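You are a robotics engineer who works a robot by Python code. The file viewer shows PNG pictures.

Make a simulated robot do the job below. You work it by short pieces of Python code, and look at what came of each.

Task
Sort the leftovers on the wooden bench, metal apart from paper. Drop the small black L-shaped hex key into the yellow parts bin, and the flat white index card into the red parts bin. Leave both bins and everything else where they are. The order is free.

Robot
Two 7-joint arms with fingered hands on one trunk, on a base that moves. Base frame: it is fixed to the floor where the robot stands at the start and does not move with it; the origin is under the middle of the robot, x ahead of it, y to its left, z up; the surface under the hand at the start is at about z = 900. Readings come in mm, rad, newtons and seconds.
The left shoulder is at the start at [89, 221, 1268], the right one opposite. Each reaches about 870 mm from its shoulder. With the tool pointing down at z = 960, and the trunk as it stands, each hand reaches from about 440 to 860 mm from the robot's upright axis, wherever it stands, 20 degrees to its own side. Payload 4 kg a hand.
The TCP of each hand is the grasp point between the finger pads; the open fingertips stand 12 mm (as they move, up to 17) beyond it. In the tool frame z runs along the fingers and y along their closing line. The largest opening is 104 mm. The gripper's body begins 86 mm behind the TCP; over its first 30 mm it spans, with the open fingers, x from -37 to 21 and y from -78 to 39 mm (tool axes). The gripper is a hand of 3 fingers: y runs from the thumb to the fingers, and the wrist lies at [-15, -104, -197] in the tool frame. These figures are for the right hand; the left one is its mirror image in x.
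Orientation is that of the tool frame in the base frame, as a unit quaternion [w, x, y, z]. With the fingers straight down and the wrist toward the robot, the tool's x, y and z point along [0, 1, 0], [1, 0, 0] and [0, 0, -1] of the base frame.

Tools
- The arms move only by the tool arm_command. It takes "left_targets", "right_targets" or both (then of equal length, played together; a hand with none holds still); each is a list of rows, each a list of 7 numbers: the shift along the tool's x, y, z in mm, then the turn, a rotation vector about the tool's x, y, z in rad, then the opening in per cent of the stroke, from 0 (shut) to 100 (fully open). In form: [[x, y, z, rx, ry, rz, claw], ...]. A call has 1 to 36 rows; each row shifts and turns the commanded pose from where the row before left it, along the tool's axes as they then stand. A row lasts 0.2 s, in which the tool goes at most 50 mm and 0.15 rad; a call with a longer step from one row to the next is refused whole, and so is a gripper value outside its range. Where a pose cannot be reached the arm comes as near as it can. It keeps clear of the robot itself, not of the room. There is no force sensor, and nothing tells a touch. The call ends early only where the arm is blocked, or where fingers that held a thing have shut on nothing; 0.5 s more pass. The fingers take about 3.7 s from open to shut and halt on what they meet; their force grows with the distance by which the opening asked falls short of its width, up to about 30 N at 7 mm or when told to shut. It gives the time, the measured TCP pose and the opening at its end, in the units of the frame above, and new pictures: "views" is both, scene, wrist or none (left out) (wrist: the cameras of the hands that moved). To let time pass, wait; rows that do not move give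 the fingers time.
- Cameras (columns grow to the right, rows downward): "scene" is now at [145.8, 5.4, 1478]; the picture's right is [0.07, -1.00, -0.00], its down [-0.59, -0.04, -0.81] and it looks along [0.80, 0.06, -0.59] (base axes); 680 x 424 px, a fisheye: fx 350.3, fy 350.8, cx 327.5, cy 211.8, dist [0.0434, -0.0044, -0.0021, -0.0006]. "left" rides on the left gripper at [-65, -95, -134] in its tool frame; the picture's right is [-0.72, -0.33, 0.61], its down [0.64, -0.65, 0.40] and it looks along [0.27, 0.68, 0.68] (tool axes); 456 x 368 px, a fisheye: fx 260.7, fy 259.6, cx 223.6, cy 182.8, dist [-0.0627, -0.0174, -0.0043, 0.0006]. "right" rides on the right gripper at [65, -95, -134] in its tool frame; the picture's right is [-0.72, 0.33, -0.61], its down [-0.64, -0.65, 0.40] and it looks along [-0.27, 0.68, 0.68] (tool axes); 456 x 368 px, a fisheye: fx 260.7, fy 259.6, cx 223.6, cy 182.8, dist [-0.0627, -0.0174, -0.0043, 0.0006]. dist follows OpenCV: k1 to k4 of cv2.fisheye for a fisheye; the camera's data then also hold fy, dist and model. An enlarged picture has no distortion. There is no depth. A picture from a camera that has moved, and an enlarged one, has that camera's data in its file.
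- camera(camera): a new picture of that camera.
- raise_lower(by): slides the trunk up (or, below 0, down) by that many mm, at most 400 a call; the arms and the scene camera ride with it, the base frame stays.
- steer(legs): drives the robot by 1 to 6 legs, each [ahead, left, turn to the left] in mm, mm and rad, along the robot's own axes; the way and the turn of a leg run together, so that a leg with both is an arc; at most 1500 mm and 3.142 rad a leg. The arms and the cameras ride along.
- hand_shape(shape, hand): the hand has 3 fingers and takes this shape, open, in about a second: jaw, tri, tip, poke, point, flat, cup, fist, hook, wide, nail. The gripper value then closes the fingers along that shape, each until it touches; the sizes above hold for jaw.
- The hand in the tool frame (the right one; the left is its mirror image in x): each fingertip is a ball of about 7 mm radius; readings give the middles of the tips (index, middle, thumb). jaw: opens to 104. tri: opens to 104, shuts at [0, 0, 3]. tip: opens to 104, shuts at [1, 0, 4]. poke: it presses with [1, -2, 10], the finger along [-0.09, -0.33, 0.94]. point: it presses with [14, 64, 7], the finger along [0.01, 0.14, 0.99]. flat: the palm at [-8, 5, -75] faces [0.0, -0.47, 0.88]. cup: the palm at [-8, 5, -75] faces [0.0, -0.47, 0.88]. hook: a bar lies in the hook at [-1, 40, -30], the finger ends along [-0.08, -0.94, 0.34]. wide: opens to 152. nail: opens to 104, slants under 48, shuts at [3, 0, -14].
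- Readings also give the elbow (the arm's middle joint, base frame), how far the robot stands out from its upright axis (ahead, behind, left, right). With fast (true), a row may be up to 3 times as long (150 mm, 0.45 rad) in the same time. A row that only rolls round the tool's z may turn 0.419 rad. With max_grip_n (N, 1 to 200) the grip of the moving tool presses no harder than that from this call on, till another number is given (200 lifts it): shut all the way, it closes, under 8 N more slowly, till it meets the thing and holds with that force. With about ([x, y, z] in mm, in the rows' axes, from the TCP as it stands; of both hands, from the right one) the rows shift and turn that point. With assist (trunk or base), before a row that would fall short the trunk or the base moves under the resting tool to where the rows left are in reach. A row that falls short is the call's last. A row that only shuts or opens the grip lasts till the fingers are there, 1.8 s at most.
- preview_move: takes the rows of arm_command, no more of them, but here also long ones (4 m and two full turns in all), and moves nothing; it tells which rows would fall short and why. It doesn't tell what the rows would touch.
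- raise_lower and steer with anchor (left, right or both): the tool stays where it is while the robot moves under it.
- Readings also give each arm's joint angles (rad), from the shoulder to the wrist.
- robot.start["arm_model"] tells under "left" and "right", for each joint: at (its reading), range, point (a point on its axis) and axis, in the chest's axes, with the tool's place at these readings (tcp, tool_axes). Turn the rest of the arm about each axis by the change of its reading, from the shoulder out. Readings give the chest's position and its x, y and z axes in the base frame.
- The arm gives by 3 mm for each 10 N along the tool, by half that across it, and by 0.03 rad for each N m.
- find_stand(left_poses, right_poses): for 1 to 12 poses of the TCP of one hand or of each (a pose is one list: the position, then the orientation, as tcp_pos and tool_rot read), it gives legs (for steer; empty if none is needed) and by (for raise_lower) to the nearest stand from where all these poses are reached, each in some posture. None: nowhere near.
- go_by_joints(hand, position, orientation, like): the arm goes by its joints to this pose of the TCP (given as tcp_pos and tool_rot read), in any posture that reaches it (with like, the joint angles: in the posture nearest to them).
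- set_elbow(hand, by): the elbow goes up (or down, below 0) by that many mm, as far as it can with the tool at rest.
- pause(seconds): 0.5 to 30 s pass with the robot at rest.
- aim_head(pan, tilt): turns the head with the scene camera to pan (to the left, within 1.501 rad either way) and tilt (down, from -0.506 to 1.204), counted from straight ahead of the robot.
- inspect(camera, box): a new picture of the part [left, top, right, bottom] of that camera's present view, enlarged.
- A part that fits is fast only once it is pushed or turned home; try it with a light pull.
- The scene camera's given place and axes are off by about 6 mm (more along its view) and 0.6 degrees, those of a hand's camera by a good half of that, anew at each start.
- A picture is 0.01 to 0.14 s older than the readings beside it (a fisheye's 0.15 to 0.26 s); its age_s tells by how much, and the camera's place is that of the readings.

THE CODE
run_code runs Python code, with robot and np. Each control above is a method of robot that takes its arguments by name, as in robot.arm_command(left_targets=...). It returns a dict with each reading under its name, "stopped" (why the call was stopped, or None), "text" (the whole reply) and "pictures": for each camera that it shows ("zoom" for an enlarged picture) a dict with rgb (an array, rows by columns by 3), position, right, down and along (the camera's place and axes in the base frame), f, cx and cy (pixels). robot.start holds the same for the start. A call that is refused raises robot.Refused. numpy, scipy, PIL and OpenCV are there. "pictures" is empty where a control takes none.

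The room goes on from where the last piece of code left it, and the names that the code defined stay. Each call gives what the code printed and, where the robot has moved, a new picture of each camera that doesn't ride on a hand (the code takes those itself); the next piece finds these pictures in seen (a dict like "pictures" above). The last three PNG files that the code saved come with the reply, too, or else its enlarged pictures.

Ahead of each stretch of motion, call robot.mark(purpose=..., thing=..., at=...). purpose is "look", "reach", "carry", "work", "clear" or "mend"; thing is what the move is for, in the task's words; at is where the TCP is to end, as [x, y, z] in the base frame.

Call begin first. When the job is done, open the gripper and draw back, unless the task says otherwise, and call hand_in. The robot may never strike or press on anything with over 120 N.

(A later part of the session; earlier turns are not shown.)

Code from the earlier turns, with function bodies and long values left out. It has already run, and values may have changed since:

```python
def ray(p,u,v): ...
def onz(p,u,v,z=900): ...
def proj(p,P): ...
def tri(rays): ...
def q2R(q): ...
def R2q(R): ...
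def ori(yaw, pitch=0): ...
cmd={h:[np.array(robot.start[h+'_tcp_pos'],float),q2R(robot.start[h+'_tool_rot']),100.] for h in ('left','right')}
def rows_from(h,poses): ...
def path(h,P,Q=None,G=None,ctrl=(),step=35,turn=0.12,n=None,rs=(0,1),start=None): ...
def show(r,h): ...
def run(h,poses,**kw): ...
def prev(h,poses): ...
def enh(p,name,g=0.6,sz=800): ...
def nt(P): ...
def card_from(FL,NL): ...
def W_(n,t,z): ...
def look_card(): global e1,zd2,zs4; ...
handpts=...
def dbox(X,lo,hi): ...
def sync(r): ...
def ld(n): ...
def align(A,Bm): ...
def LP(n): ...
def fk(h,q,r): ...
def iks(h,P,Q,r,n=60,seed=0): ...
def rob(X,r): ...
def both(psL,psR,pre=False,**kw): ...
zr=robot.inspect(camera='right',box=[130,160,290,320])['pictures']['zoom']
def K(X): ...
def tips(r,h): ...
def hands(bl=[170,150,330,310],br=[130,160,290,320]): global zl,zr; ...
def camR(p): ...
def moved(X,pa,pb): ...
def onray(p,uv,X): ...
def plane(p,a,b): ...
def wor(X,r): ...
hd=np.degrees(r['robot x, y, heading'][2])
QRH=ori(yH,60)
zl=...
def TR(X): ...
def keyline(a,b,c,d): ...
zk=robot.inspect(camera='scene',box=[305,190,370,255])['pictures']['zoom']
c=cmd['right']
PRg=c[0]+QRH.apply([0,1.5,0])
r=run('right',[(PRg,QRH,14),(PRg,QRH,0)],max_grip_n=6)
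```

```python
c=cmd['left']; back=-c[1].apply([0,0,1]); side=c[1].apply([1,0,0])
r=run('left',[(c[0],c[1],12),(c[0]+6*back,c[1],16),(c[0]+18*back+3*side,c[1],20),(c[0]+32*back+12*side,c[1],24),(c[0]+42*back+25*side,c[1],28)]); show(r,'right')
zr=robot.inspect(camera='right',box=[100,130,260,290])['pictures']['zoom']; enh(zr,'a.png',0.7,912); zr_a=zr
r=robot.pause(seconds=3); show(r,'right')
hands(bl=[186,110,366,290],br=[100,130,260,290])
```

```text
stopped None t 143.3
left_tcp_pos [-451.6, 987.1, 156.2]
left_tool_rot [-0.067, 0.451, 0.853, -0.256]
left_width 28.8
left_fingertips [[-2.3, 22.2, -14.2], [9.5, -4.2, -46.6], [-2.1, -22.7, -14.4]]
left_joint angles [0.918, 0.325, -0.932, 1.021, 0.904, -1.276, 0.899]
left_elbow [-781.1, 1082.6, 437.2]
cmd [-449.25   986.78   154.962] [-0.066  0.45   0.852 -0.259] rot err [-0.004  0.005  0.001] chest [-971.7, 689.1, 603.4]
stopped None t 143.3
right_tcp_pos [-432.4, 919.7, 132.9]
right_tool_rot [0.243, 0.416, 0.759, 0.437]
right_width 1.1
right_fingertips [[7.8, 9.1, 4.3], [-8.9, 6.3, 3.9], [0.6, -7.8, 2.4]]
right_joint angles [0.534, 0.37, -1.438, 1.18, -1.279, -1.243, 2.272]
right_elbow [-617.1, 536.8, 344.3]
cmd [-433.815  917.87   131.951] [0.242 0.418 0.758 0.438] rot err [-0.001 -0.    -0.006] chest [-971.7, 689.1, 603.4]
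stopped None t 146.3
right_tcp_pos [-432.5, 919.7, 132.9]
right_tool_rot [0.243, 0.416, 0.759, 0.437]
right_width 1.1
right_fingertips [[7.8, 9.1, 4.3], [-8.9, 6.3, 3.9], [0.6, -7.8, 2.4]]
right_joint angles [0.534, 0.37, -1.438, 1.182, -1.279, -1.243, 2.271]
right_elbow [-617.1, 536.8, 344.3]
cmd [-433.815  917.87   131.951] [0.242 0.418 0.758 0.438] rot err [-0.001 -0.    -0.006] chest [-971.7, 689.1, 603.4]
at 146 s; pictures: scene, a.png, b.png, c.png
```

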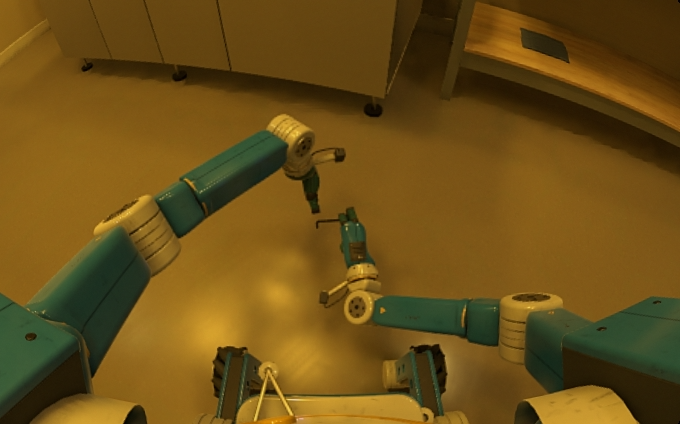

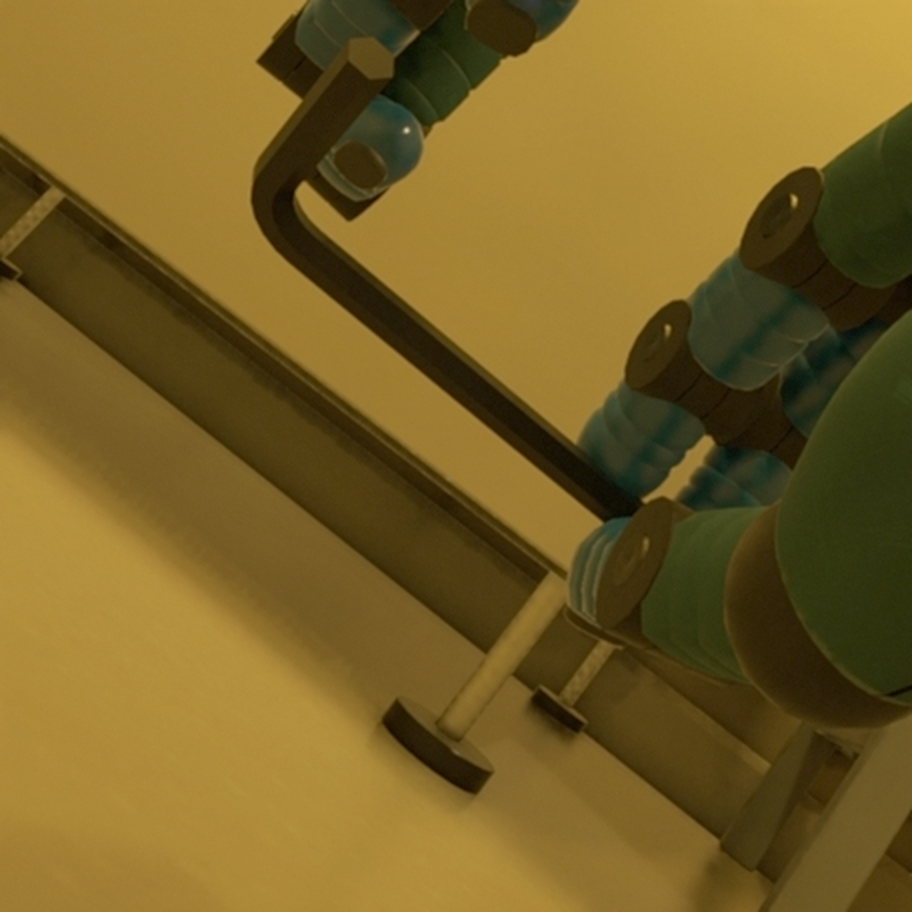

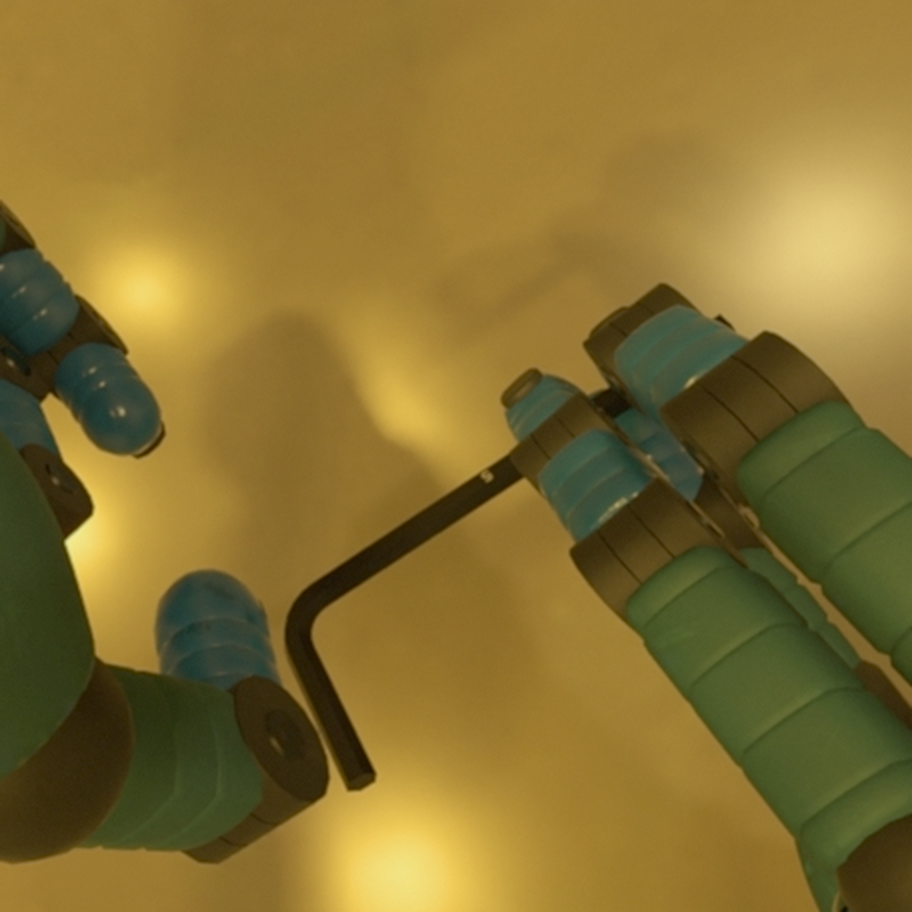

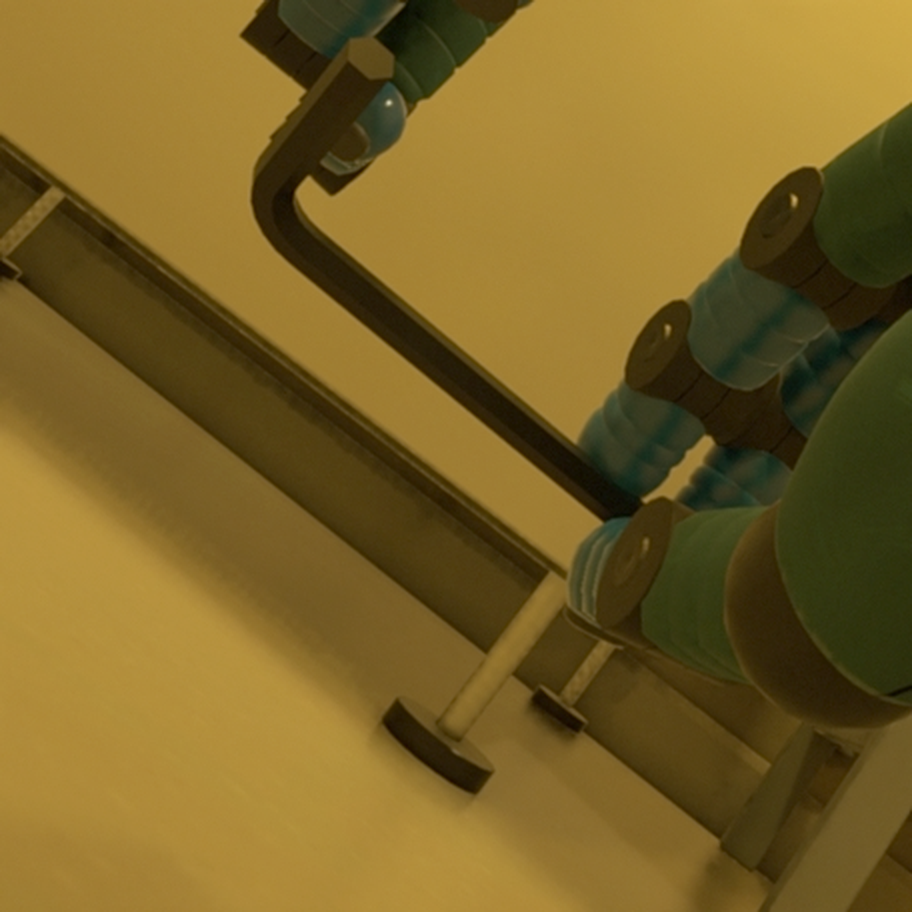

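```python
robot.mark(purpose='carry',thing='hex key',at=[535,145,945])
PLt=wor([540,290,480],r); PRt=wor([650,-150,450],r)
cl,cr=cmd['left'],cmd['right']
N=20
psL=path('left',PLt,ori(hd-10,10),60,ctrl=[cl[0]+110*side+[0,0,130]],n=N-3); psL+=[psL[-1]]*3
psR=[(cr[0],cr[1],0)]*3+path('right',PRt,ori(hd+10,40),0,n=N-3)
pv=both(psL,psR,pre=True)
def hold():
    global zr
    zr=robot.inspect(camera='right',box=[100,130,260,290])['pictures']['zoom']; enh(zr,'a.png',0.7,912)
if 'every row is in reach' in pv['text']:
    r=both(psL,psR); hold()
```

```text
every row is in reach
left fingertips at the last pose, as now bent (base frame): [[-610.0, 1197.0, 499.0], [-643.0, 1198.0, 527.0], [-652.0, 1184.0, 492.0]]
right fingertips at the last pose, as now bent (base frame): [[-327.0, 866.0, 453.0], [-317.0, 852.0, 452.0], [-332.0, 851.0, 443.0]]
stopped None t 150.7
left_tcp_pos [-628.8, 1194.5, 482.5]
left_tool_rot [0.053, 0.592, 0.801, 0.07]
left_width 61.7
left_fingertips [[0.2, 37.4, -2.5], [9.5, -4.2, -46.6], [-0.1, -39.2, -4.3]]
left_joint angles [0.532, 1.557, -0.349, 2.196, 1.169, -1.023, 0.733]
left_elbow [-1076.9, 1237.7, 622.2]
cmd [-628.21  1193.958  480.   ] [0.052 0.591 0.802 0.07 ] rot err [-0.001 -0.002  0.002] chest [-972.1, 689.3, 603.4]
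stopped None t 150.7
right_tcp_pos [-327.9, 853.8, 452.2]
right_tool_rot [0.15, 0.418, 0.842, 0.307]
right_width 0.5
right_fingertips [[7.8, 9.1, 4.3], [-8.9, 6.3, 3.9], [0.6, -7.8, 2.4]]
right_joint angles [0.998, 1.18, -1.124, 2.107, 0.017, -0.944, 1.543]
right_elbow [-505.3, 396.9, 576.6]
cmd [-329.159  852.976  450.   ] [0.152 0.418 0.842 0.306] rot err [0.001 0.004 0.002] chest [-972.1, 689.3, 603.4]
at 151 s; pictures: scene, a.png
```

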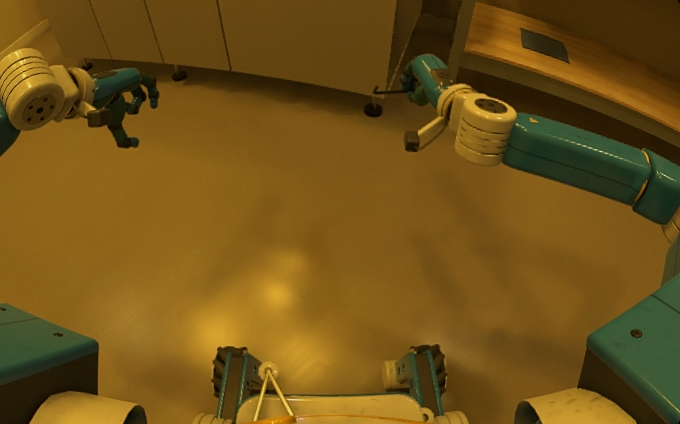

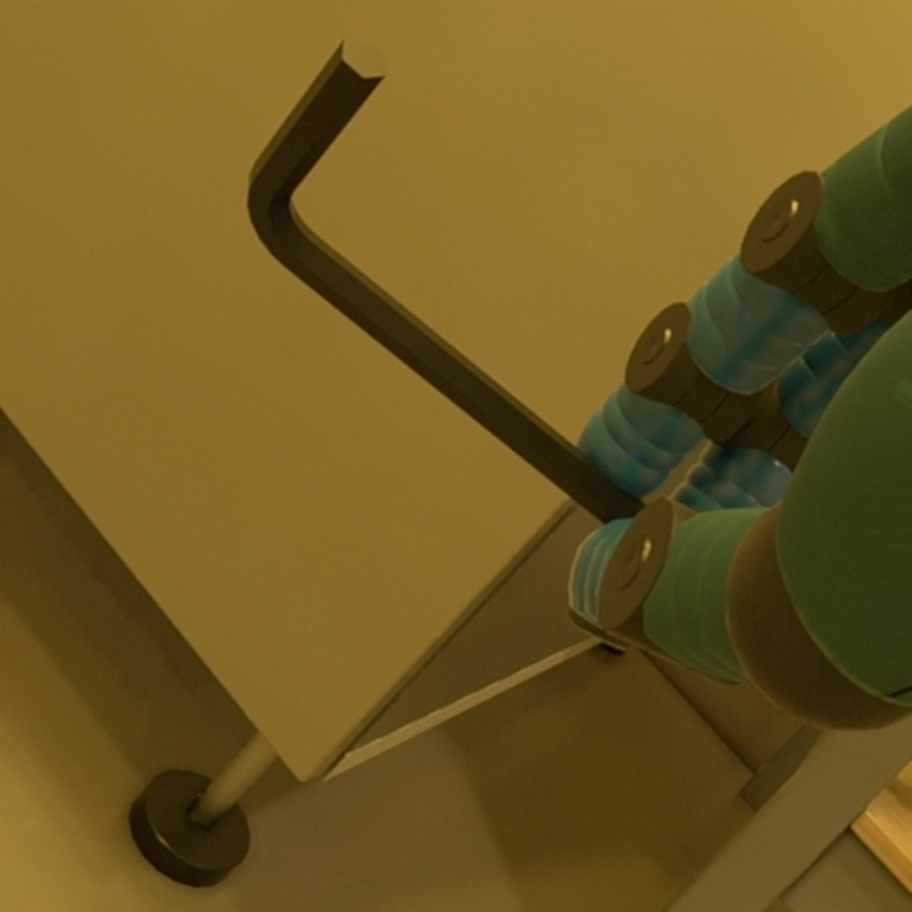

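```python
p1=LP('018_scene'); print('balance glass front',onz(p1,219,230,965),onz(p1,303,230,965))
r=robot.raise_lower(by=400); print(r['stopped'],r['right_fingertips'])
r=robot.raise_lower(by=250); print(r['stopped'],r['right_fingertips'])
r=robot.aim_head(pan=0.0,tilt=0.7)
print(r['text']); hold()
```

```text
balance glass front [753.766 310.298 965.   ] [770.081 108.821 965.   ]
None [[7.8, 9.1, 4.3], [-8.9, 6.3, 3.9], [0.6, -7.8, 2.4]]
None [[7.8, 9.1, 4.3], [-8.0, 7.1, 4.5], [0.2, -8.9, 3.4]]
time: 160.7
left_tcp_pos: [-628.7, 1194.4, 1132.6]
left_tool_rot: [0.053, 0.592, 0.801, 0.07]
left_width: 61.7
left_shape: nail
left_fingertips: [[0.2, 37.4, -2.5], [9.5, -4.2, -46.6], [-0.1, -39.2, -4.3]]
left_joint angles: [0.539, 1.569, -0.356, 2.197, 1.178, -1.018, 0.735]
left_elbow: [-1078.0, 1240.2, 1274.5]
right_tcp_pos: [-327.8, 853.3, 1101.0]
right_tool_rot: [0.15, 0.419, 0.841, 0.308]
right_width: 0.0
right_shape: tri
right_fingertips: [[7.8, 9.1, 4.3], [-8.0, 7.1, 4.5], [0.2, -7.1, 2.9]]
right_joint angles: [1.012, 1.187, -1.134, 2.114, 0.023, -0.948, 1.55]
right_elbow: [-503.8, 400.7, 1229.0]
trunk travel left (down, up): [-671.0, 269.0]
robot x, y, heading: [-975.8, 689.1, 0.475]
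stands out: [675.0, 320.0, 604.0, 539.0]
chest position: [-970.9, 690.0, 1251.7]
chest axes: [[0.8885, 0.4589, -0.0023], [-0.4589, 0.8885, -0.0005], [0.0019, 0.0015, 1.0]]
head pan, tilt: [-0.002, 0.7]
at 161 s; pictures: scene, a.png
```

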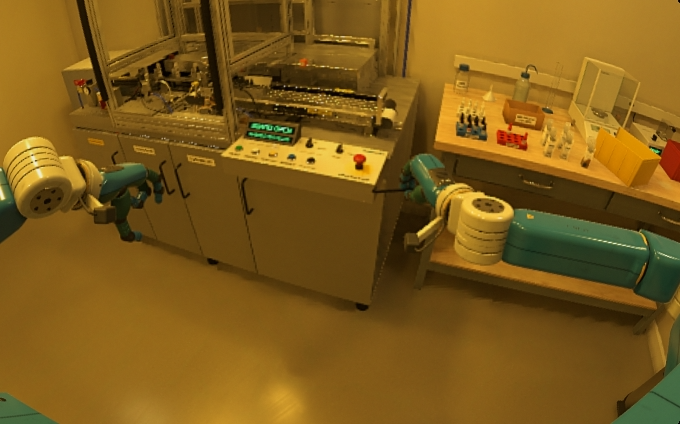

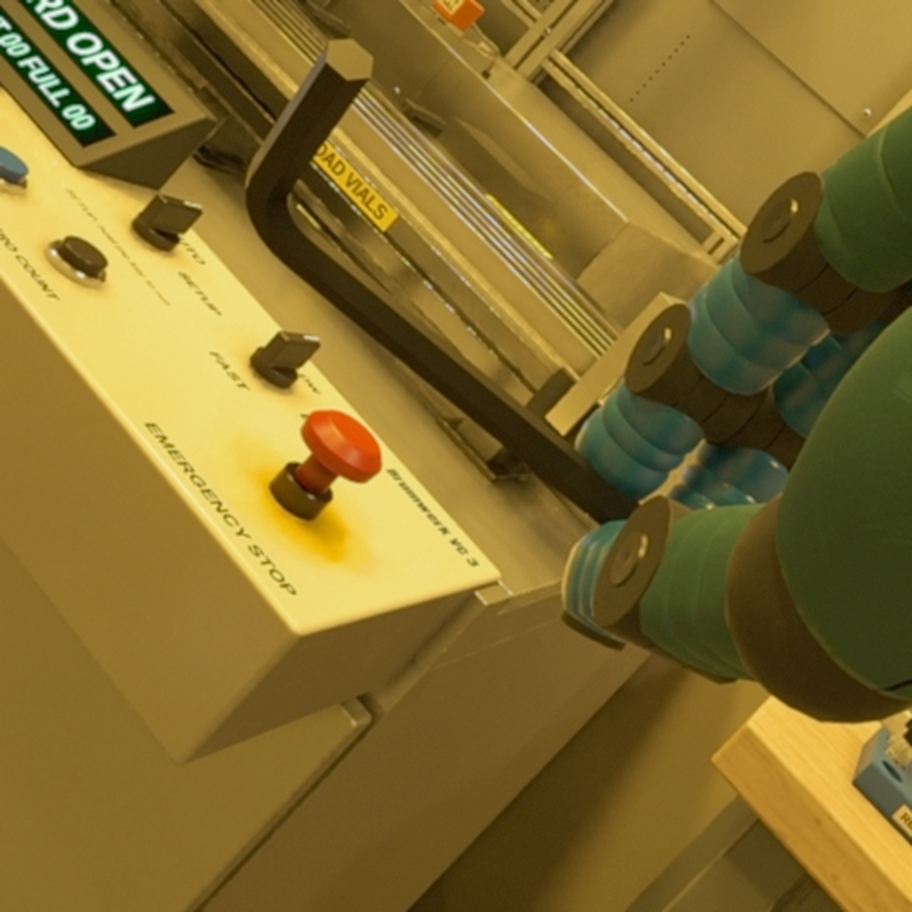

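```python
r=robot.steer(legs=[[734,-685,-0.475]]); print(r['text']); sync(r)
sc=r['pictures']['scene']; hold()
u,v=proj(sc,[505,150,960])
zy2=robot.inspect(camera='scene',box=[int(u-85),int(v-85),int(u+85),int(v+85)])['pictures']['zoom']; enh(zy2,'b.png',0.9,680)
```

```text
time: 166.4
left_tcp_pos: [422.7, 476.2, 1132.3]
left_tool_rot: [0.066, 0.768, 0.635, 0.055]
left_width: 61.7
left_shape: nail
left_fingertips: [[0.2, 37.4, -2.5], [9.5, -4.2, -46.6], [-0.1, -39.2, -4.3]]
left_joint angles: [0.541, 1.569, -0.356, 2.197, 1.178, -1.018, 0.735]
left_elbow: [49.5, 722.0, 1272.7]
right_tcp_pos: [528.7, 33.6, 1100.8]
right_tool_rot: [0.22, 0.61, 0.715, 0.262]
right_width: 0.0
right_shape: tri
right_fingertips: [[7.8, 9.1, 4.3], [-8.0, 7.1, 4.5], [0.2, -7.1, 2.9]]
right_joint angles: [1.012, 1.187, -1.134, 2.112, 0.023, -0.948, 1.55]
right_elbow: [158.8, -290.5, 1229.9]
trunk travel left (down, up): [-668.0, 272.0]
robot x, y, heading: [-117.1, 192.9, -0.011]
stands out: [676.0, 333.0, 604.0, 539.0]
chest position: [-116.5, 190.4, 1253.0]
chest axes: [[0.9999, -0.0111, -0.0027], [0.0111, 0.9999, -0.0003], [0.0027, 0.0002, 1.0]]
head pan, tilt: [-0.002, 0.7]
at 166 s; pictures: scene, a.png, b.png
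```

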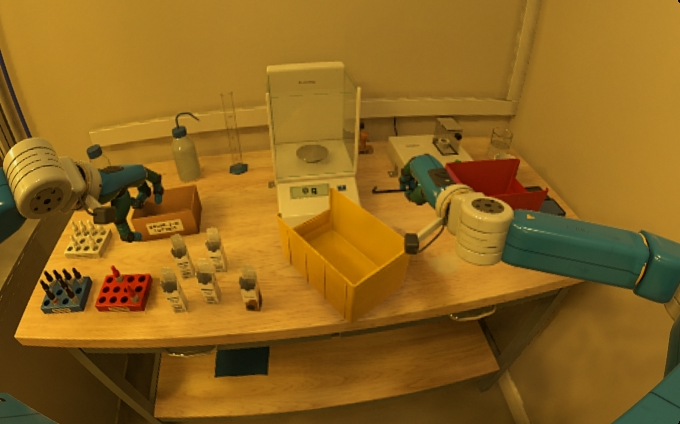

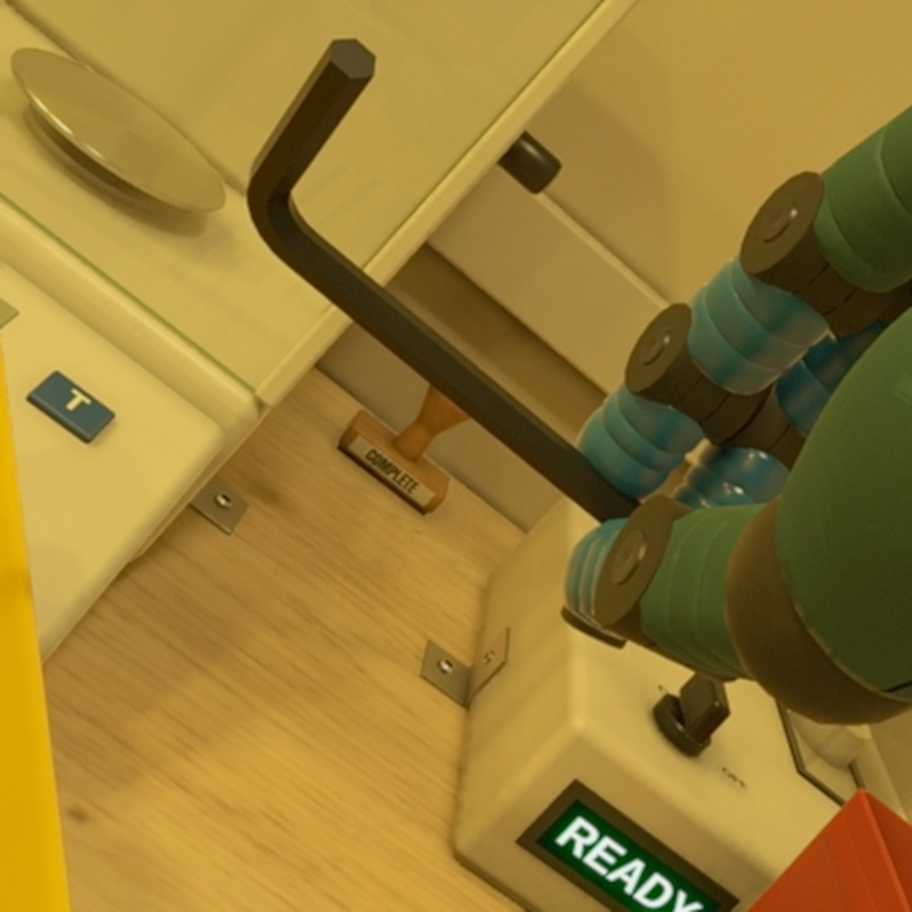

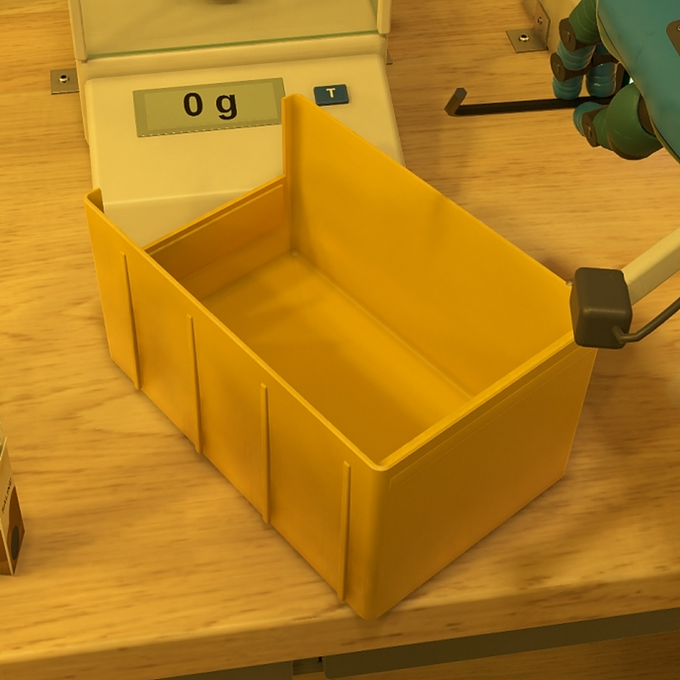

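```python
rim=[onz(zy2,*uv,1008) for uv in [(381,469),(86,199),(294,95)]]; print(rim)
base=[onz(zy2,*uv,901) for uv in [(368,619),(565,474),(110,355)]]; print(base)
NLr,FLr,FRr=rim; ul=(FLr-NLr); Lb=np.linalg.norm(ul); ul/=Lb; us=np.array([-ul[1],ul[0],0]); Wb=(FLr-FRr)@us
Cb=(NLr+FRr)/2; yb=np.degrees(np.arctan2(ul[1],ul[0])); print(Cb,Lb,Wb,yb)
Qd=ori(yb-3,10); Pd=Cb+8*ul-22*us; Pd[2]=942
ps=path('right',Pd+[0,0,75],Qd,0,ctrl=[Pd+[0,0,170]],step=22,turn=0.075,rs=(0,0.9))
ps+=[(Pd+[0,0,dz],Qd,0) for dz in (60,44,29,16,6,0)]
def dbin(X):
    x=np.array([(X-Cb)@ul,(X-Cb)@us,X[2]]); a,b=Lb/2,Wb/2
    bx=[([-a,-b,900],[a,-b+4,1012]),([-a,b-4,900],[a,b,1012]),([-a,-b,900],[-a+12,b,1012]),([a-15,-b,900],[a,b,965]),([-a,-b,900],[a,b,907])]
    return min(np.linalg.norm(np.maximum(0,np.maximum(np.array(lo)-x,x-np.array(hi)))) for lo,hi in bx)
keyp=[[-23,0,4],[20,1,4],[70,3,5],[70,3,-28]]
hp=handpts+[([-12,30,-35],12),([-14,25,-80],16),([-14,-20,-100],22)]
for P,Q,G in ps: print(P.round(),round(min(dbin(P+Q.apply(k)) for k in keyp)),round(min(dbin(P+Q.apply(k))-rad for k,rad in hp)))
pv=prev('right',ps)
```

```text
[array([ 378.777,  138.909, 1008.   ]), array([ 557.635,  282.832, 1008.   ]), array([ 649.302,  170.15 , 1008.   ])]
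[array([372.716, 140.042, 901.   ]), array([456.71 ,  30.576, 901.   ]), array([543.905, 277.543, 901.   ])]
[ 514.04   154.529 1008.   ] 229.5732858821633 145.2568973852994 38.8229928035367
[ 529.   44. 1102.] 87 77
[ 530.   56. 1102.] 87 78
[ 530.   70. 1101.] 87 79
[ 531.   84. 1099.] 86 79
[ 532.   97. 1095.] 81 79
[ 532.  110. 1089.] 74 78
[ 533.  120. 1081.] 66 74
[ 533.  129. 1071.] 58 70
[ 534.  135. 1060.] 48 64
[ 534.  139. 1048.] 39 57
[ 534.  141. 1036.] 30 50
[ 534.  142. 1026.] 23 45
[ 534.  142. 1017.] 21 41
[ 534.  142. 1002.] 21 33
[534. 142. 986.] 21 24
[534. 142. 971.] 21 21
[534. 142. 958.] 21 21
[534. 142. 948.] 21 21
[534. 142. 942.] 21 19
every row is in reach
right fingertips at the last pose, as now bent (base frame): [[536.0, 153.0, 940.0], [544.0, 139.0, 940.0], [527.0, 137.0, 939.0]]
at 166 s; pictures: scene
```

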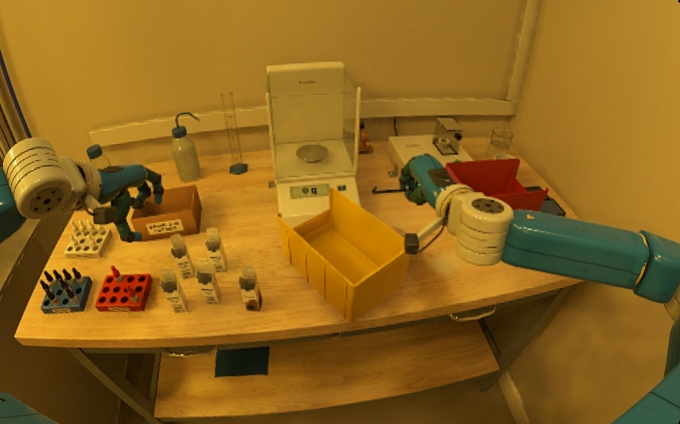

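```python
robot.mark(purpose='carry',thing='hex key',at=list(map(float,Pd)))
r=run('right',ps,views='wrist'); enh(r['pictures']['right'],'r.png',0.8,912)
zy2=robot.inspect(camera='scene',box=[int(u-85),int(v-85),int(u+85),int(v+85)])['pictures']['zoom']; enh(zy2,'b.png',0.9,680)
```

```text
stopped None t 171.3
right_tcp_pos [533.8, 142.0, 942.9]
right_tool_rot [0.04, 0.454, 0.886, 0.079]
right_width 0.0
right_fingertips [[7.8, 9.1, 4.3], [-9.1, 6.9, 3.8], [0.2, -7.1, 2.9]]
right_joint angles [1.258, 0.841, -1.477, 1.599, 0.881, -0.539, 0.778]
right_elbow [243.9, -195.3, 1224.7]
cmd [534.064 142.405 942.   ] [0.04  0.454 0.887 0.078] rot err [-0.003  0.001  0.002] chest [-116.1, 190.4, 1251.2]
at 171 s; pictures: scene, r.png, b.png
```

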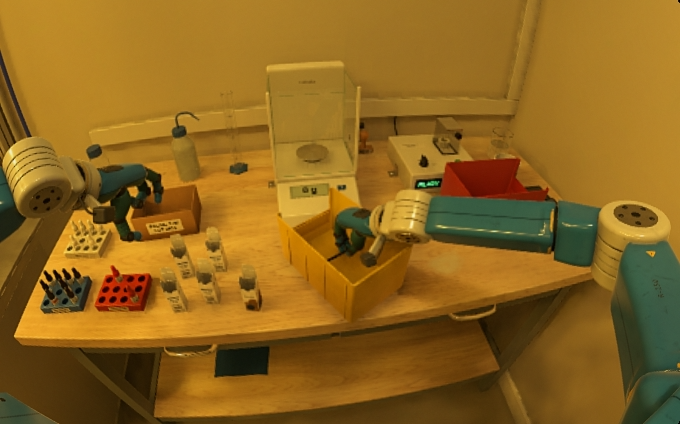

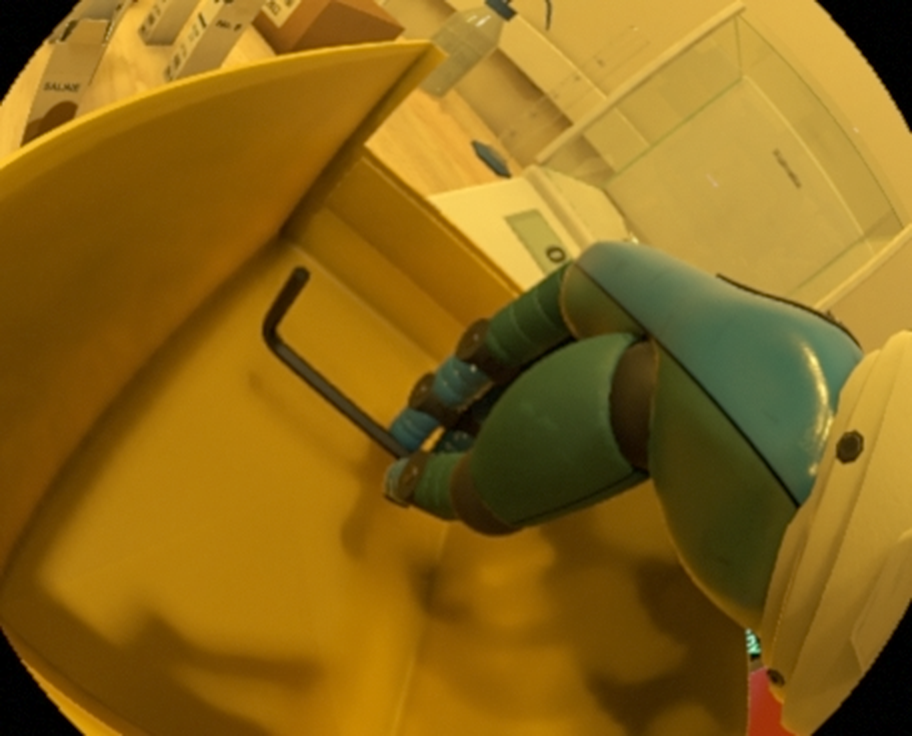

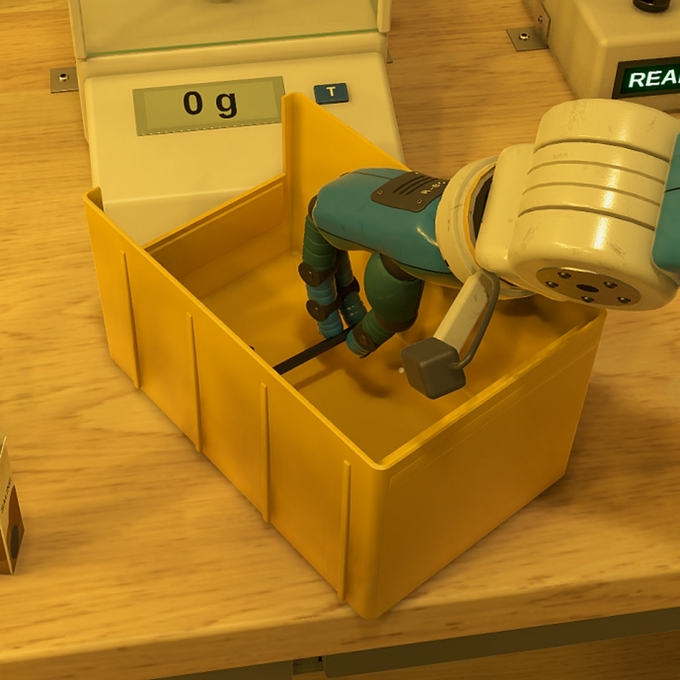

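```python
robot.mark(purpose='clear',thing='hex key',at=[520,110,1130])
c=cmd['right']
r=run('right',[(c[0],c[1],24)],views='wrist'); enh(r['pictures']['right'],'r.png',0.8,912)
```

```text
stopped None t 172.5
right_tcp_pos [533.8, 142.4, 942.9]
right_tool_rot [0.039, 0.455, 0.886, 0.078]
right_width 22.4
right_fingertips [[8.6, 20.0, 3.4], [-8.0, 20.4, 3.8], [0.7, -20.7, 3.2]]
right_joint angles [1.258, 0.841, -1.477, 1.599, 0.883, -0.538, 0.778]
right_elbow [243.0, -192.6, 1225.4]
cmd [534.064 142.405 942.   ] [0.04  0.454 0.887 0.078] rot err [-0.     0.001  0.003] chest [-116.1, 190.5, 1251.2]
at 173 s; pictures: scene, r.png
```

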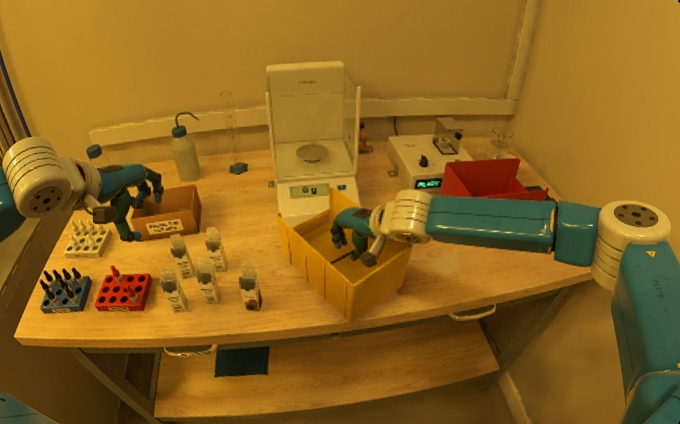

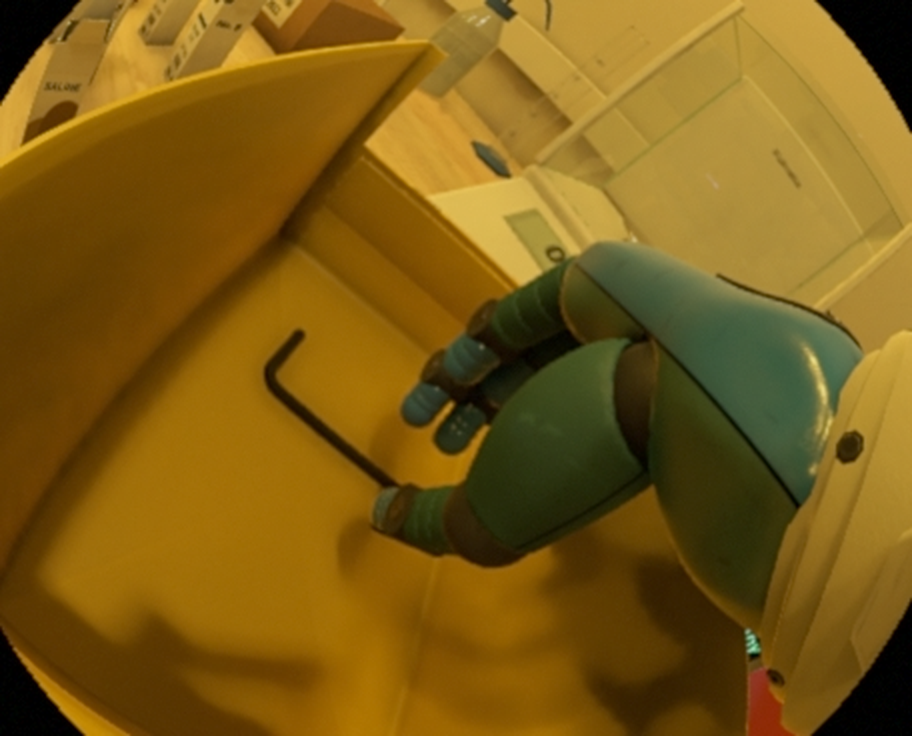

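```python
c=cmd['right']
ps=path('right',[520,110,1130],ori(25,8),70,ctrl=[c[0]+[0,0,170]],n=10)
r=run('right',ps,views='wrist'); enh(r['pictures']['right'],'r.png',0.8,912)
zy2=robot.inspect(camera='scene',box=[int(u-85),int(v-85),int(u+85),int(v+85)])['pictures']['zoom']; enh(zy2,'b.png',0.9,680)
zz=robot.inspect(camera='scene',box=[20,60,400,350])['pictures']['zoom']; enh(zz,'c.png',0.8,900)
```

```text
stopped None t 174.9
right_tcp_pos [519.9, 109.1, 1132.0]
right_tool_rot [0.037, 0.535, 0.842, 0.057]
right_width 75.2
right_fingertips [[8.8, 43.1, 3.9], [-9.2, 42.9, 4.3], [0.4, -45.2, 2.6]]
right_joint angles [1.564, 1.061, -1.384, 1.806, 1.206, -0.88, 0.831]
right_elbow [218.9, -221.4, 1333.6]
cmd [ 520.  110. 1130.] [0.037 0.536 0.841 0.059] rot err [ 0.004 -0.001 -0.002] chest [-116.2, 190.5, 1252.1]
at 175 s; pictures: scene, r.png, b.png, c.png
```

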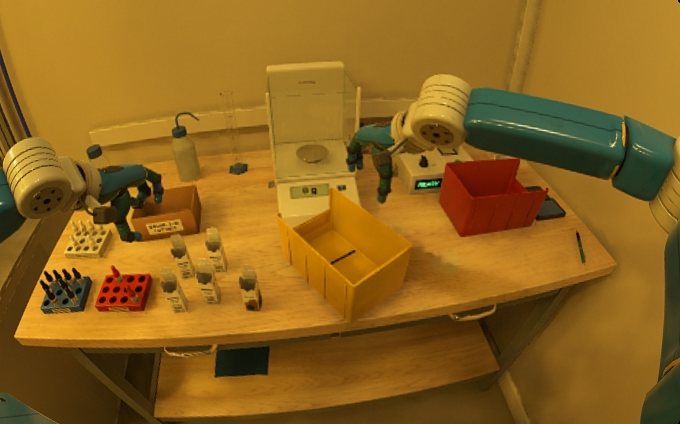

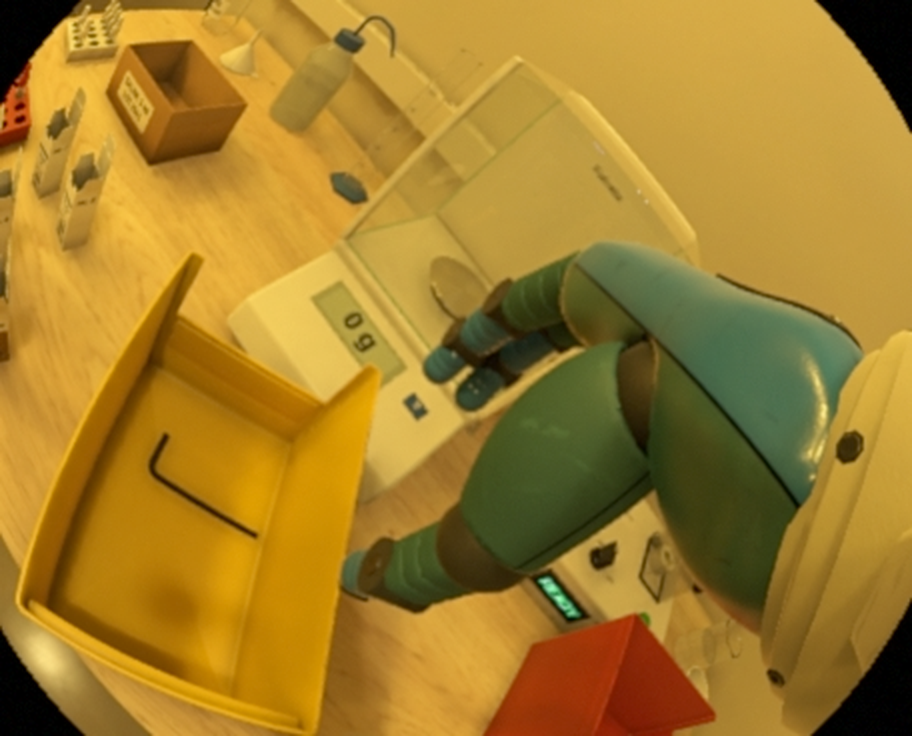

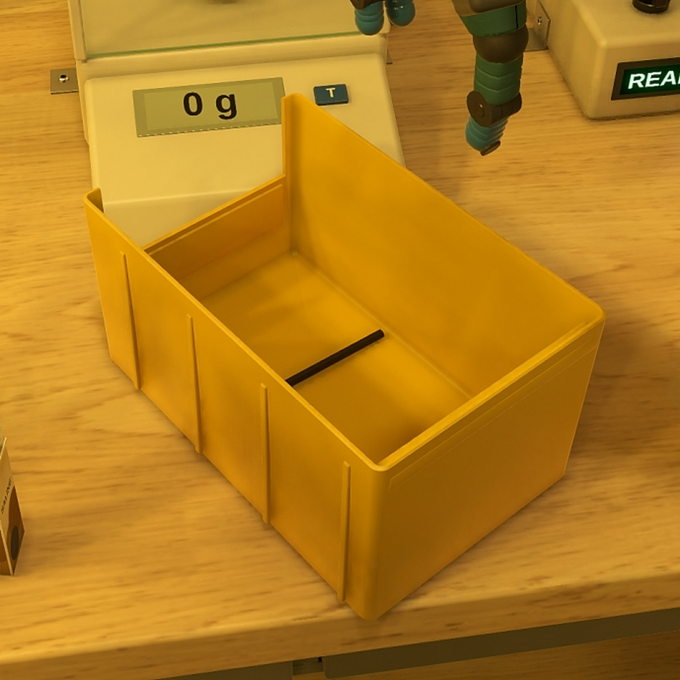

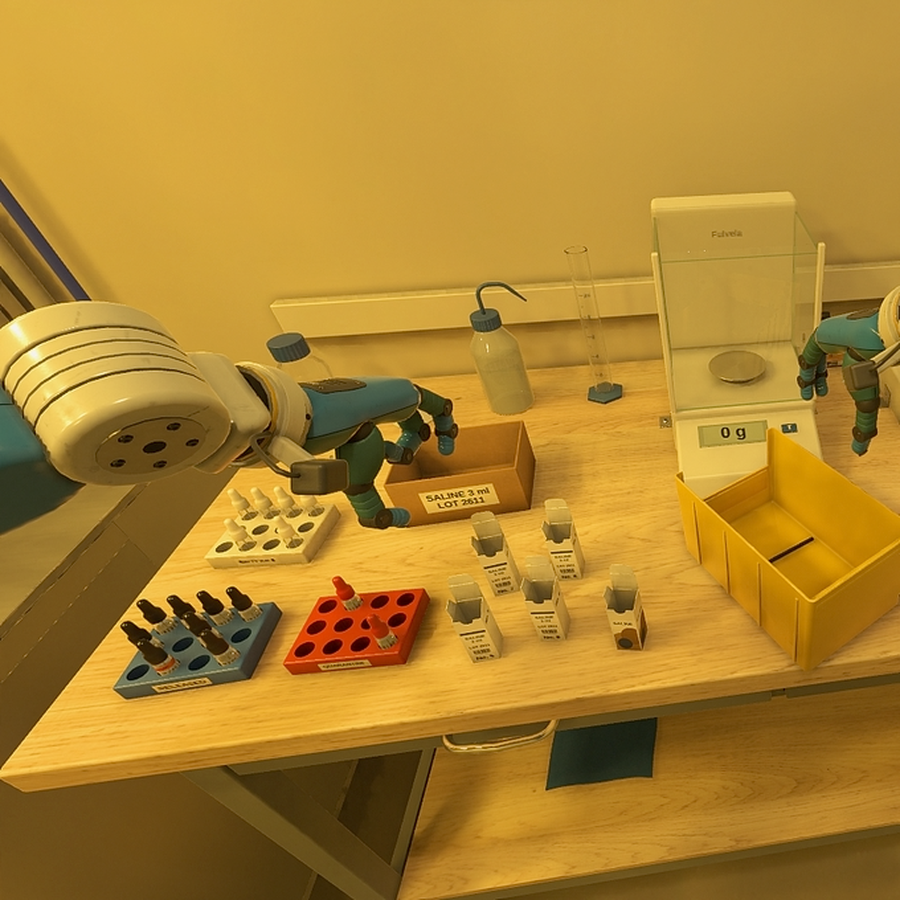

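Request:
hand_in()

```text
Handed in.
```

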